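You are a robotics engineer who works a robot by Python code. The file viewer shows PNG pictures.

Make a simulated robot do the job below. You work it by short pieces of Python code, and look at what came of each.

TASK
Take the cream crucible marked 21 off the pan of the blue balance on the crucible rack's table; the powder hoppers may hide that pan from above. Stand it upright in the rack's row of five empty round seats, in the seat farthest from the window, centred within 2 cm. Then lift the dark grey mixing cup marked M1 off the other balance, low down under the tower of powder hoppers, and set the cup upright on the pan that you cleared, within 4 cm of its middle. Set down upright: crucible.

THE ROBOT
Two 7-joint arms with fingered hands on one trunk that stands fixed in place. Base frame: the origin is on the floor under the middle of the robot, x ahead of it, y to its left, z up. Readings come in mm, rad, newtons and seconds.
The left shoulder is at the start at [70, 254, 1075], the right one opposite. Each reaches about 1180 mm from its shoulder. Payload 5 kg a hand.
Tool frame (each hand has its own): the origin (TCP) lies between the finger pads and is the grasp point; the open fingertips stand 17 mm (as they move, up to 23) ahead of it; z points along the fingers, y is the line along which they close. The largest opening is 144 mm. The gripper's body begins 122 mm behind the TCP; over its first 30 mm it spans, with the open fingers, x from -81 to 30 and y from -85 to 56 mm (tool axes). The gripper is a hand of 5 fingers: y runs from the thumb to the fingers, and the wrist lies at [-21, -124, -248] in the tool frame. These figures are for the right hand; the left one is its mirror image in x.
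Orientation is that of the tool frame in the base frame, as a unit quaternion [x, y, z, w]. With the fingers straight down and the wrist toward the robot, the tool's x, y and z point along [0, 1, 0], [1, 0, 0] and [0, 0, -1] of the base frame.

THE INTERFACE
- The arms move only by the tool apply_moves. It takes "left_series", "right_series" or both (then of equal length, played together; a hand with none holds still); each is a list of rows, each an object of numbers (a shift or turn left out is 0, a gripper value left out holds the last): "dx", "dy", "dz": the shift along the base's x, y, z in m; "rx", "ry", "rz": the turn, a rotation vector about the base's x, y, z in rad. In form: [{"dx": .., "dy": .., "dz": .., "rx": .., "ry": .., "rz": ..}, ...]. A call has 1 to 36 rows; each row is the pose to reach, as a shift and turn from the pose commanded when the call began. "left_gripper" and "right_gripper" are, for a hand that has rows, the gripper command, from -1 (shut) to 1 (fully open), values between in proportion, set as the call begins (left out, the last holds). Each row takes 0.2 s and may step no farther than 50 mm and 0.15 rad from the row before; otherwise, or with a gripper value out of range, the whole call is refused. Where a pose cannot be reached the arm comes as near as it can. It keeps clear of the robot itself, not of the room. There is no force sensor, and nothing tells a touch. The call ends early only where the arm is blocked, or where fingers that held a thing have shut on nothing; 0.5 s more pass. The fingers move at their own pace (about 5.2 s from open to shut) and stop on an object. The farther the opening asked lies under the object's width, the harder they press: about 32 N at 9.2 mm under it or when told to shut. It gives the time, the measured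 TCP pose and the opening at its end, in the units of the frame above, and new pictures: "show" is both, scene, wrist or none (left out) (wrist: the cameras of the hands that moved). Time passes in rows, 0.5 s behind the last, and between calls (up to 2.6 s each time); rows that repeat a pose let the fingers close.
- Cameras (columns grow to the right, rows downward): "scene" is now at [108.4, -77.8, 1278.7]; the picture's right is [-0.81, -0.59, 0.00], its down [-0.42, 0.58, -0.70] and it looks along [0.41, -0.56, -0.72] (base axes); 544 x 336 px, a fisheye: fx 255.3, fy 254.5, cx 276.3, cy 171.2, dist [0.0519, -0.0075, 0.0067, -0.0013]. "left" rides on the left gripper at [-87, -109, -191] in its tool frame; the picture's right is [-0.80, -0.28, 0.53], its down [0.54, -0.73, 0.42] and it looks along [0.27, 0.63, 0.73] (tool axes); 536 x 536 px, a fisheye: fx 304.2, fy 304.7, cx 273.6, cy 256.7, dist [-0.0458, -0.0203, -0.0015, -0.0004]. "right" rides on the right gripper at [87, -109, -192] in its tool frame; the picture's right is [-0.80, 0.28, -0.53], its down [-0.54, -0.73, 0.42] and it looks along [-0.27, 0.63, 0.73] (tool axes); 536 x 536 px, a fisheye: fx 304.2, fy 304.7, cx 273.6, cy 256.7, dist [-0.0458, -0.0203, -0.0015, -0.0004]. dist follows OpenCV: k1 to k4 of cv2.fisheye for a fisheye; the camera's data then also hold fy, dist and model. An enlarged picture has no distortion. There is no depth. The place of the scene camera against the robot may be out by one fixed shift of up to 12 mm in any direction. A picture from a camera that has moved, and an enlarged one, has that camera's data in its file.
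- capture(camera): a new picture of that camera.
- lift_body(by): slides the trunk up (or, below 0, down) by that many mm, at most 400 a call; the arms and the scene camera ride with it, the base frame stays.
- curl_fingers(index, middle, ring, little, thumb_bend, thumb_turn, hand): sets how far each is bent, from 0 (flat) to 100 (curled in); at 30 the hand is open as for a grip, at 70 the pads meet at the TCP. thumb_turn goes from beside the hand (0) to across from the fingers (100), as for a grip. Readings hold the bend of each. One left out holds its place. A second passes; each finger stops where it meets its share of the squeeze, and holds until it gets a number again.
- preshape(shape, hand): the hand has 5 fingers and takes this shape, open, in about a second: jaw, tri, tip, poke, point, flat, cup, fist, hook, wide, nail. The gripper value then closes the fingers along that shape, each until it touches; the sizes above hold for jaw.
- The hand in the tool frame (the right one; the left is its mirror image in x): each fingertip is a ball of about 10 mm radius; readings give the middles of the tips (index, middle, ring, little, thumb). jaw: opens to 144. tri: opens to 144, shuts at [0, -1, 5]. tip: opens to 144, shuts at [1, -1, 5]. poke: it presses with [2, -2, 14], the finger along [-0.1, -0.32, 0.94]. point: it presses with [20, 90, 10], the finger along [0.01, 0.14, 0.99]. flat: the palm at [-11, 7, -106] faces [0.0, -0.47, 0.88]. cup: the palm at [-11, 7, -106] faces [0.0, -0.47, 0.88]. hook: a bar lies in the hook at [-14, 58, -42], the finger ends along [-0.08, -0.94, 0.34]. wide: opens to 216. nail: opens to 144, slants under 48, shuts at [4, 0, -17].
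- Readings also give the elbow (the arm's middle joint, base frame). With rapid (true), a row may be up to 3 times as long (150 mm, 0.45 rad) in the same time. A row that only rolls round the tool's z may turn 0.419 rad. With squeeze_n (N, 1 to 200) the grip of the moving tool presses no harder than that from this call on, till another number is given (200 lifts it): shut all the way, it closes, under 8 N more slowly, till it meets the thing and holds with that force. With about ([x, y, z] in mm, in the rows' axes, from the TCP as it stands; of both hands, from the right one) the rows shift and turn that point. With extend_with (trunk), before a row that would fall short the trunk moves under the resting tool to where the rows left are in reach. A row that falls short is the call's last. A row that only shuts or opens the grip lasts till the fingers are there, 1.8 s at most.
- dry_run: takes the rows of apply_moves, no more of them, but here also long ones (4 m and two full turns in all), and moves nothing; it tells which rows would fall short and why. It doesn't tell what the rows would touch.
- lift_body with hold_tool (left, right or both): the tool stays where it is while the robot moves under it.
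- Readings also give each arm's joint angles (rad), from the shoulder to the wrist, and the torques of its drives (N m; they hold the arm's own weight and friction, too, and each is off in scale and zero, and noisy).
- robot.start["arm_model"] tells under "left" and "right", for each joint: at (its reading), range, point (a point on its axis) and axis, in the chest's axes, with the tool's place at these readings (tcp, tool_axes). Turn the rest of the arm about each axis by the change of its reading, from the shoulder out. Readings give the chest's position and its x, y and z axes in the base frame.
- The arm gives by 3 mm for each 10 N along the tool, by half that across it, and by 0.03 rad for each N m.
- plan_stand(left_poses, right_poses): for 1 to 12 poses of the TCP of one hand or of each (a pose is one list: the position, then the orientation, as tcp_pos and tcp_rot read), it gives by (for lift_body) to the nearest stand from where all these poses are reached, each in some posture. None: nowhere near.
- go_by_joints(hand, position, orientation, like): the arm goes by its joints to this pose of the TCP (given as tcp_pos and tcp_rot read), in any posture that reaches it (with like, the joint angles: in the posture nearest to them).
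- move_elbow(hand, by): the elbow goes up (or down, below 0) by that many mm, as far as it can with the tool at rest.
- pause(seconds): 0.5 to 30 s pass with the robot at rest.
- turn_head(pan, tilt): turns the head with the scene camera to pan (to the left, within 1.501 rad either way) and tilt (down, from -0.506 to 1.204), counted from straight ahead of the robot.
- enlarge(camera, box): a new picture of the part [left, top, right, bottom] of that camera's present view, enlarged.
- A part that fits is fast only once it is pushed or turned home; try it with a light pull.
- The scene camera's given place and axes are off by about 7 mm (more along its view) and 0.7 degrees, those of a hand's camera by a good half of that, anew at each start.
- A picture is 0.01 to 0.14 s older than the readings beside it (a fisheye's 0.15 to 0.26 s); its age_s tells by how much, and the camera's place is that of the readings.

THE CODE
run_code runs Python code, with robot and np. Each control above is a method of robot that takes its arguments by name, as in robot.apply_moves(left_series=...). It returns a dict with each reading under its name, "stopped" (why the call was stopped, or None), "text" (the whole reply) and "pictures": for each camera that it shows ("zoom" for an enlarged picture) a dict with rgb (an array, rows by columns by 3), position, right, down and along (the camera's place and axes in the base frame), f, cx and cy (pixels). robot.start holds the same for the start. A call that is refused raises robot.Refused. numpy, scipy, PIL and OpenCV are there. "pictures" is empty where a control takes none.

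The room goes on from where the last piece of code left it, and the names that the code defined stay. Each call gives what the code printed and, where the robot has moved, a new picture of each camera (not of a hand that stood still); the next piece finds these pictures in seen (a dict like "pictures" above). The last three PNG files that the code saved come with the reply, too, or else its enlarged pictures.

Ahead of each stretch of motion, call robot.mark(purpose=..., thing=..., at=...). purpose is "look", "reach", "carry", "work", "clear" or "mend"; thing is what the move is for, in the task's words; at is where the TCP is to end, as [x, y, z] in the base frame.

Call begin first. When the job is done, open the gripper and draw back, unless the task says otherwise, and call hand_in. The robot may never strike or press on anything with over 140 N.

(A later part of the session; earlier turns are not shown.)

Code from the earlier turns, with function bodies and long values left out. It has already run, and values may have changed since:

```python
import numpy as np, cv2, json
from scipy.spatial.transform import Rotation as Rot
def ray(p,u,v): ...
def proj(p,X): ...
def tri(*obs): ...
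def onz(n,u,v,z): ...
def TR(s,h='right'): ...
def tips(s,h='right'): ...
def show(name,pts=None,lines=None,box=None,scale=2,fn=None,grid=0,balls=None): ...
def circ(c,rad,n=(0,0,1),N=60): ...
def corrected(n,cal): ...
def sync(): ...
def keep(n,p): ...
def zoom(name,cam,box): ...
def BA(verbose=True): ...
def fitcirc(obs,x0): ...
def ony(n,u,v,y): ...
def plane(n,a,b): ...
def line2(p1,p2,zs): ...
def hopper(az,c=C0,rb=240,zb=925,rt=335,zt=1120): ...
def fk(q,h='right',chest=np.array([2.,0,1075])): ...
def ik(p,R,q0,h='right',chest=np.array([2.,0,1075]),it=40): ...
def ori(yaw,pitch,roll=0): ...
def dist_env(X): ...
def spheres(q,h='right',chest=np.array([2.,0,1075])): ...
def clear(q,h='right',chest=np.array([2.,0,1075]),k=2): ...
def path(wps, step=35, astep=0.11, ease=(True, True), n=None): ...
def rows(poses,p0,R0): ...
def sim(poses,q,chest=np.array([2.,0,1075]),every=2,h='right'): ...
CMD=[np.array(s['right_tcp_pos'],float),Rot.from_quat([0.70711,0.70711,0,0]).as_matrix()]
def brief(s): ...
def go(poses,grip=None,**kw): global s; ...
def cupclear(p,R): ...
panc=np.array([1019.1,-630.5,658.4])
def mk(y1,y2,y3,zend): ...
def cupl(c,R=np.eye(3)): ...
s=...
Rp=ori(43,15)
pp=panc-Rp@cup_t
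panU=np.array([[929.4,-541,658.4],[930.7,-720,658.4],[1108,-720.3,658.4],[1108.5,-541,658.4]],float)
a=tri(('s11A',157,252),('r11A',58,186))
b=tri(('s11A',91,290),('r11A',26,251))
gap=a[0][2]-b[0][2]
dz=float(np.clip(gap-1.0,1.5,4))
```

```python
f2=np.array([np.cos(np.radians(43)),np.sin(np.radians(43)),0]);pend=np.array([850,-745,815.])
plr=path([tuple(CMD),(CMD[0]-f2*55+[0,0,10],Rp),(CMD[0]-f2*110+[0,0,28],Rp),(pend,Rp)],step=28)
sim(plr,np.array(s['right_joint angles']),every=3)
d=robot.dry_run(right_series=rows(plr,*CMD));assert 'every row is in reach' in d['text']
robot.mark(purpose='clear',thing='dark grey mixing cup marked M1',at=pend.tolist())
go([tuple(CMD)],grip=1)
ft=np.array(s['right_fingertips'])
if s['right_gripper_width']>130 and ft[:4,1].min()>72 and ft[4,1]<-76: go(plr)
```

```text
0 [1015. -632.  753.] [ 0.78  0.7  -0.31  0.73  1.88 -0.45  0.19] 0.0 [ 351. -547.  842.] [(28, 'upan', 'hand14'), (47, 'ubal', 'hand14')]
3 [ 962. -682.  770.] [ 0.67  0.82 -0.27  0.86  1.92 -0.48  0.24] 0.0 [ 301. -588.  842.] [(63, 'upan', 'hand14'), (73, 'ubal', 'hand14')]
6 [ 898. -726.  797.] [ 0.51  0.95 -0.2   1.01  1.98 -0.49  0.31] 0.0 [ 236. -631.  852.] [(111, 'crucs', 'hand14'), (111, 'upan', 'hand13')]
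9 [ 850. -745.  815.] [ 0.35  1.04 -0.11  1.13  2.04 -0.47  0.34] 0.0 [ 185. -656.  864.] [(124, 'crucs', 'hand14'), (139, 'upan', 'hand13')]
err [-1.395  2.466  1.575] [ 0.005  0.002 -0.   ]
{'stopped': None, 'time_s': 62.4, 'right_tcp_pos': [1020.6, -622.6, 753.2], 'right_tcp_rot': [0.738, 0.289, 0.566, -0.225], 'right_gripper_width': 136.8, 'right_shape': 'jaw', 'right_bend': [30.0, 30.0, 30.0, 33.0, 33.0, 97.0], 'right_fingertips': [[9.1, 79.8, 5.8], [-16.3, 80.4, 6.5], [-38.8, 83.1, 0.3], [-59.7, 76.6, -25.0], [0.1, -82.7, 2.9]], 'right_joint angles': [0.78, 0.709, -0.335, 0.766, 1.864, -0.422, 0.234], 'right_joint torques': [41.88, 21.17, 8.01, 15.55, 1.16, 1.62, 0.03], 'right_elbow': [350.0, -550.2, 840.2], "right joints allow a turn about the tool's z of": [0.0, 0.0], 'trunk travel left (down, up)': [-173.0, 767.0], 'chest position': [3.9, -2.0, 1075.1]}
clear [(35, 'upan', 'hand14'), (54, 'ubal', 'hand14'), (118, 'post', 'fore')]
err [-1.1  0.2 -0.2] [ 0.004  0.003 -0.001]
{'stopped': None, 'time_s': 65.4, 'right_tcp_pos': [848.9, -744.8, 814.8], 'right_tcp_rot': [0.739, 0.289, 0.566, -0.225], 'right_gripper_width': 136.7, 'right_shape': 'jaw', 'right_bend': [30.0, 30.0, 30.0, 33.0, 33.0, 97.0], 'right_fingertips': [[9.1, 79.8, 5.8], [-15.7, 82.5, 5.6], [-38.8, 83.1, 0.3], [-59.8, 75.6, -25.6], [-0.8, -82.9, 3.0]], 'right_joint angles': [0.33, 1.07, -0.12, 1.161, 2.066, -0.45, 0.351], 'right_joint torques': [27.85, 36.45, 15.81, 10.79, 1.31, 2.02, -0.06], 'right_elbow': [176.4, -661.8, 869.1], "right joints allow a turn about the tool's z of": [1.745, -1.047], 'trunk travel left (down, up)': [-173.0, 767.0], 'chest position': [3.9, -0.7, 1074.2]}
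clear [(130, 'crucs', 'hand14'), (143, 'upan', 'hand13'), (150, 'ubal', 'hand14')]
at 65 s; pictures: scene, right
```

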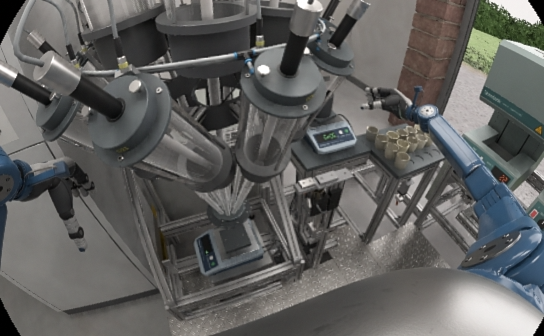

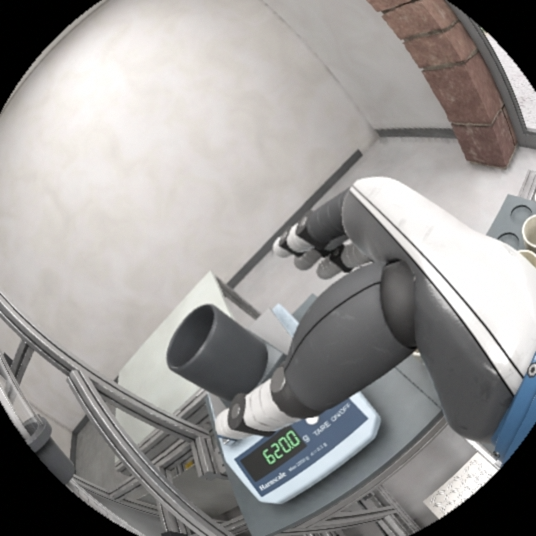

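```python
zoom('r12A','right',[150,280,340,470]);zoom('s12A','scene',[300,95,450,185]);zoom('s12B','scene',[180,160,360,310])
Q=Rot.from_euler('z',15,degrees=True).as_matrix()
show('r12A',lines=cupl(panc,Q),pts=panU,grid=50)
show('s12A',lines=[cupl(panc,Q)[3],circ([645.2,-848.8,624.5],30.5)],pts=panU,grid=50);show('s12B')
```

```text
at 68 s; pictures: v_r12A.png, v_s12A.png, v_s12B.png
```

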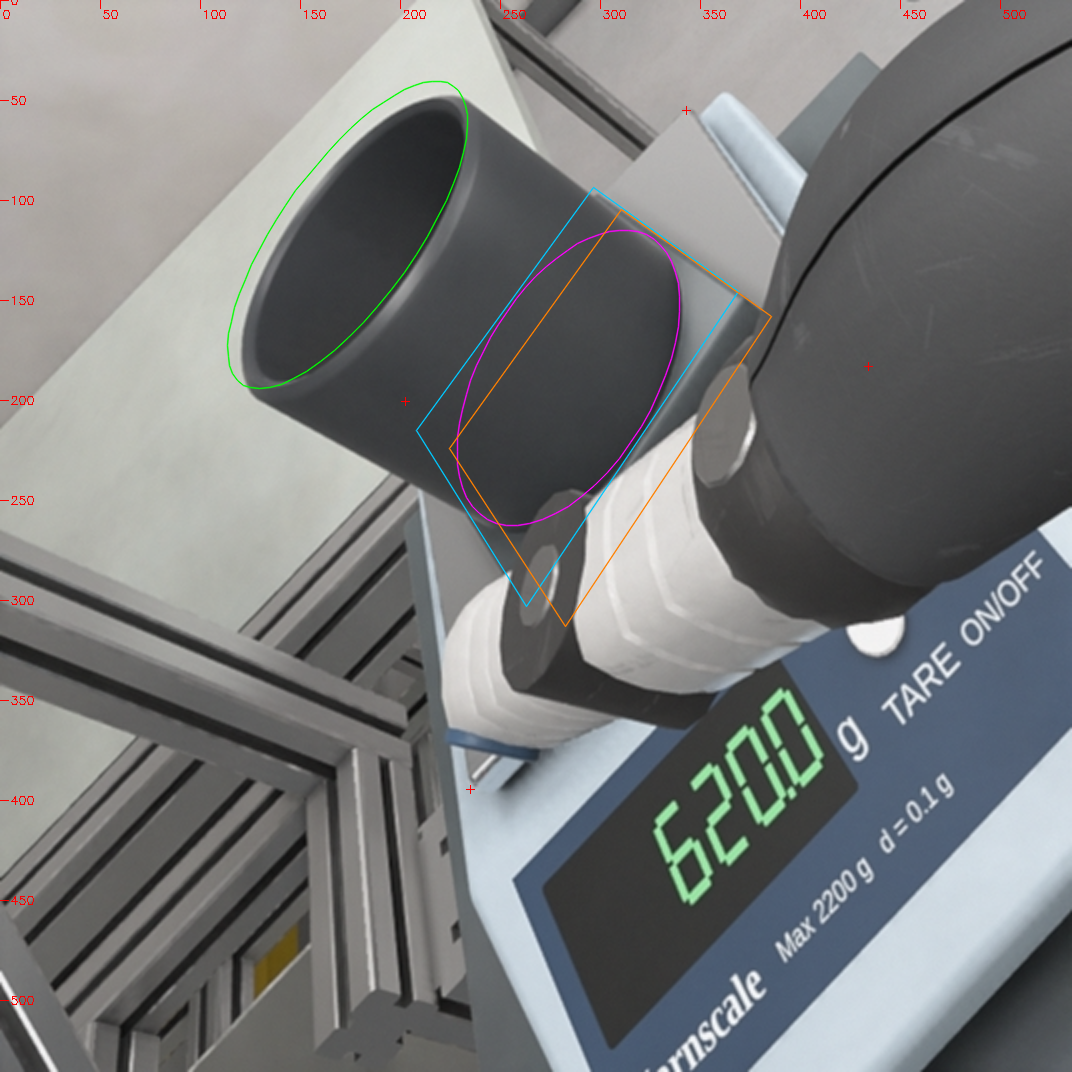

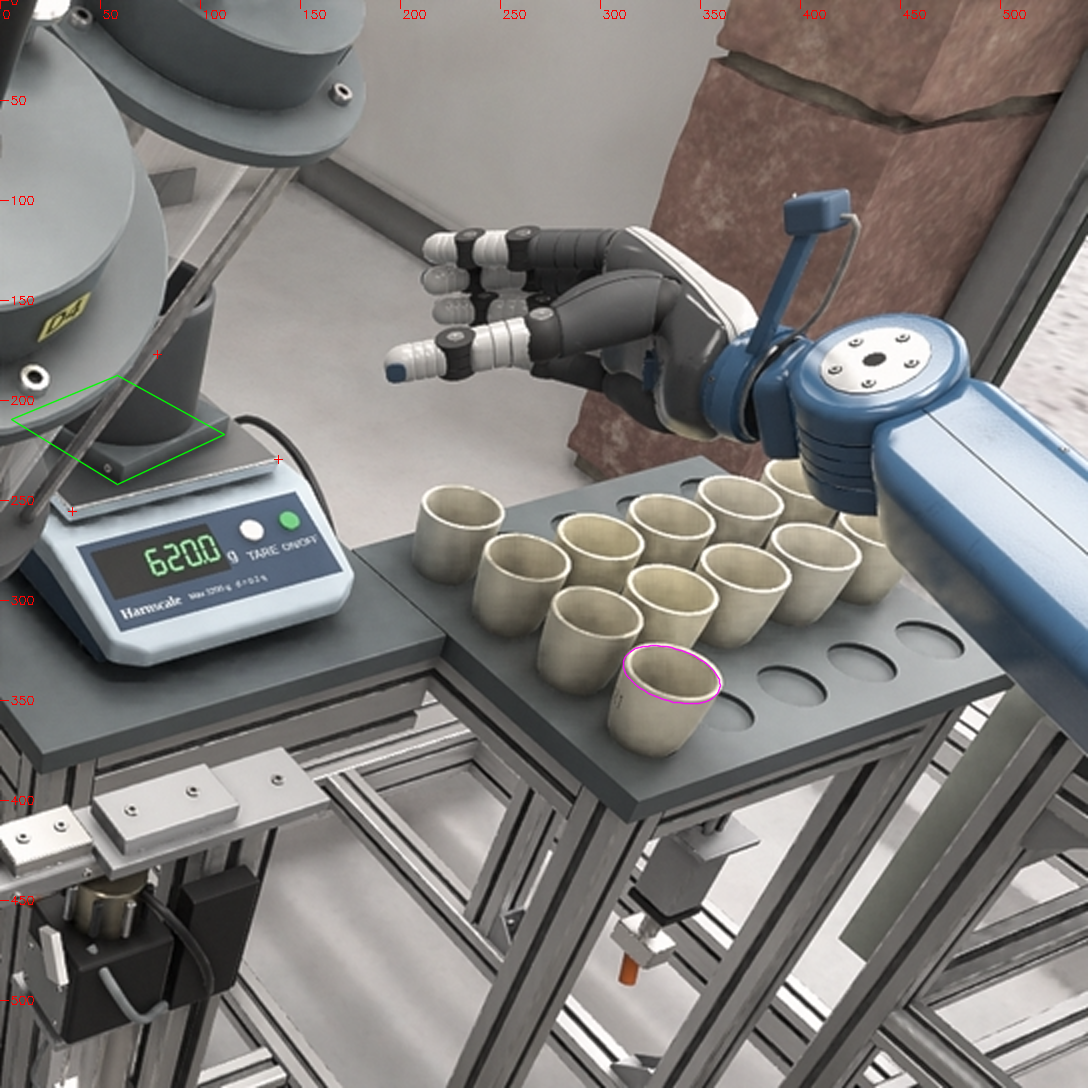

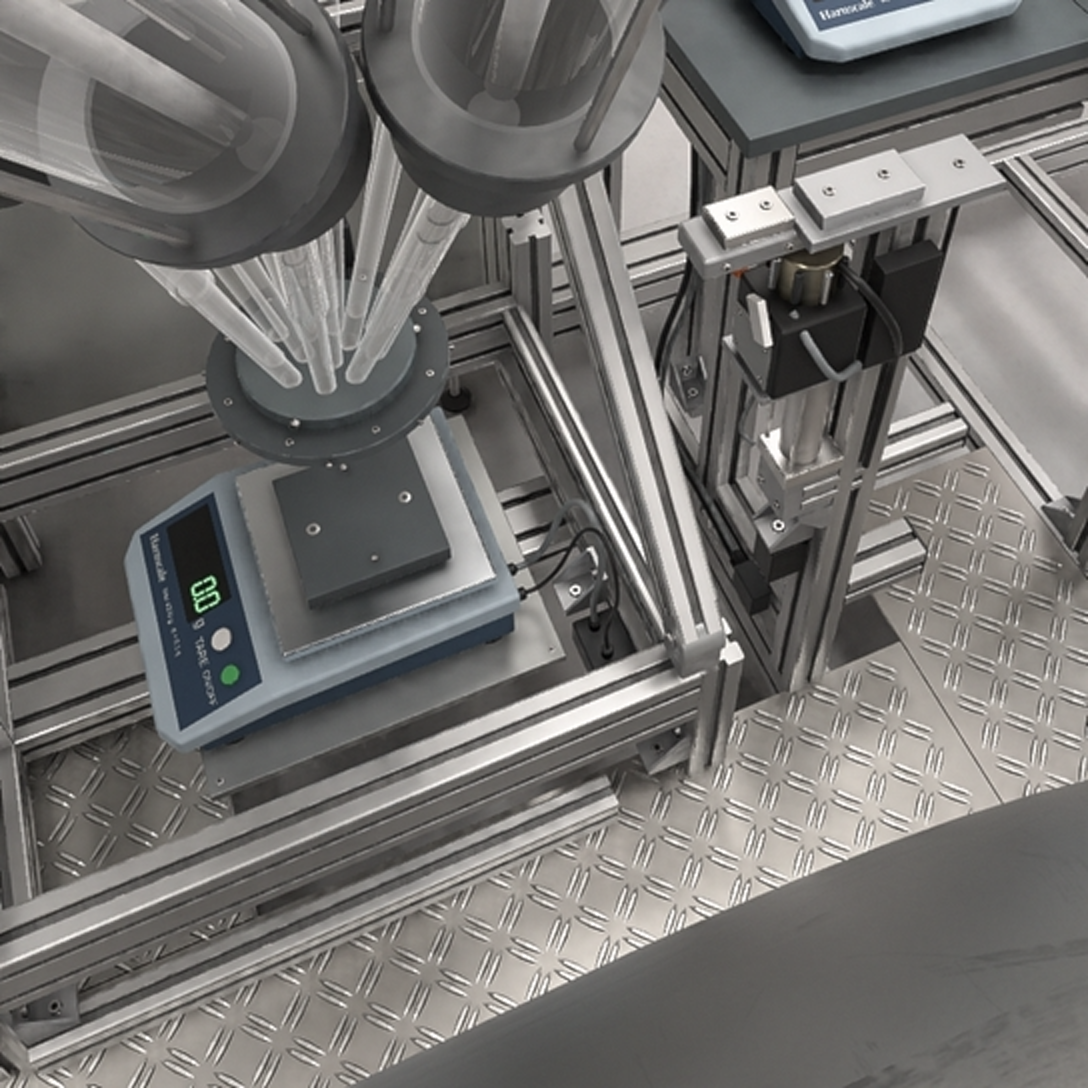

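Request:
hand_in()

```text
Handed in.
```

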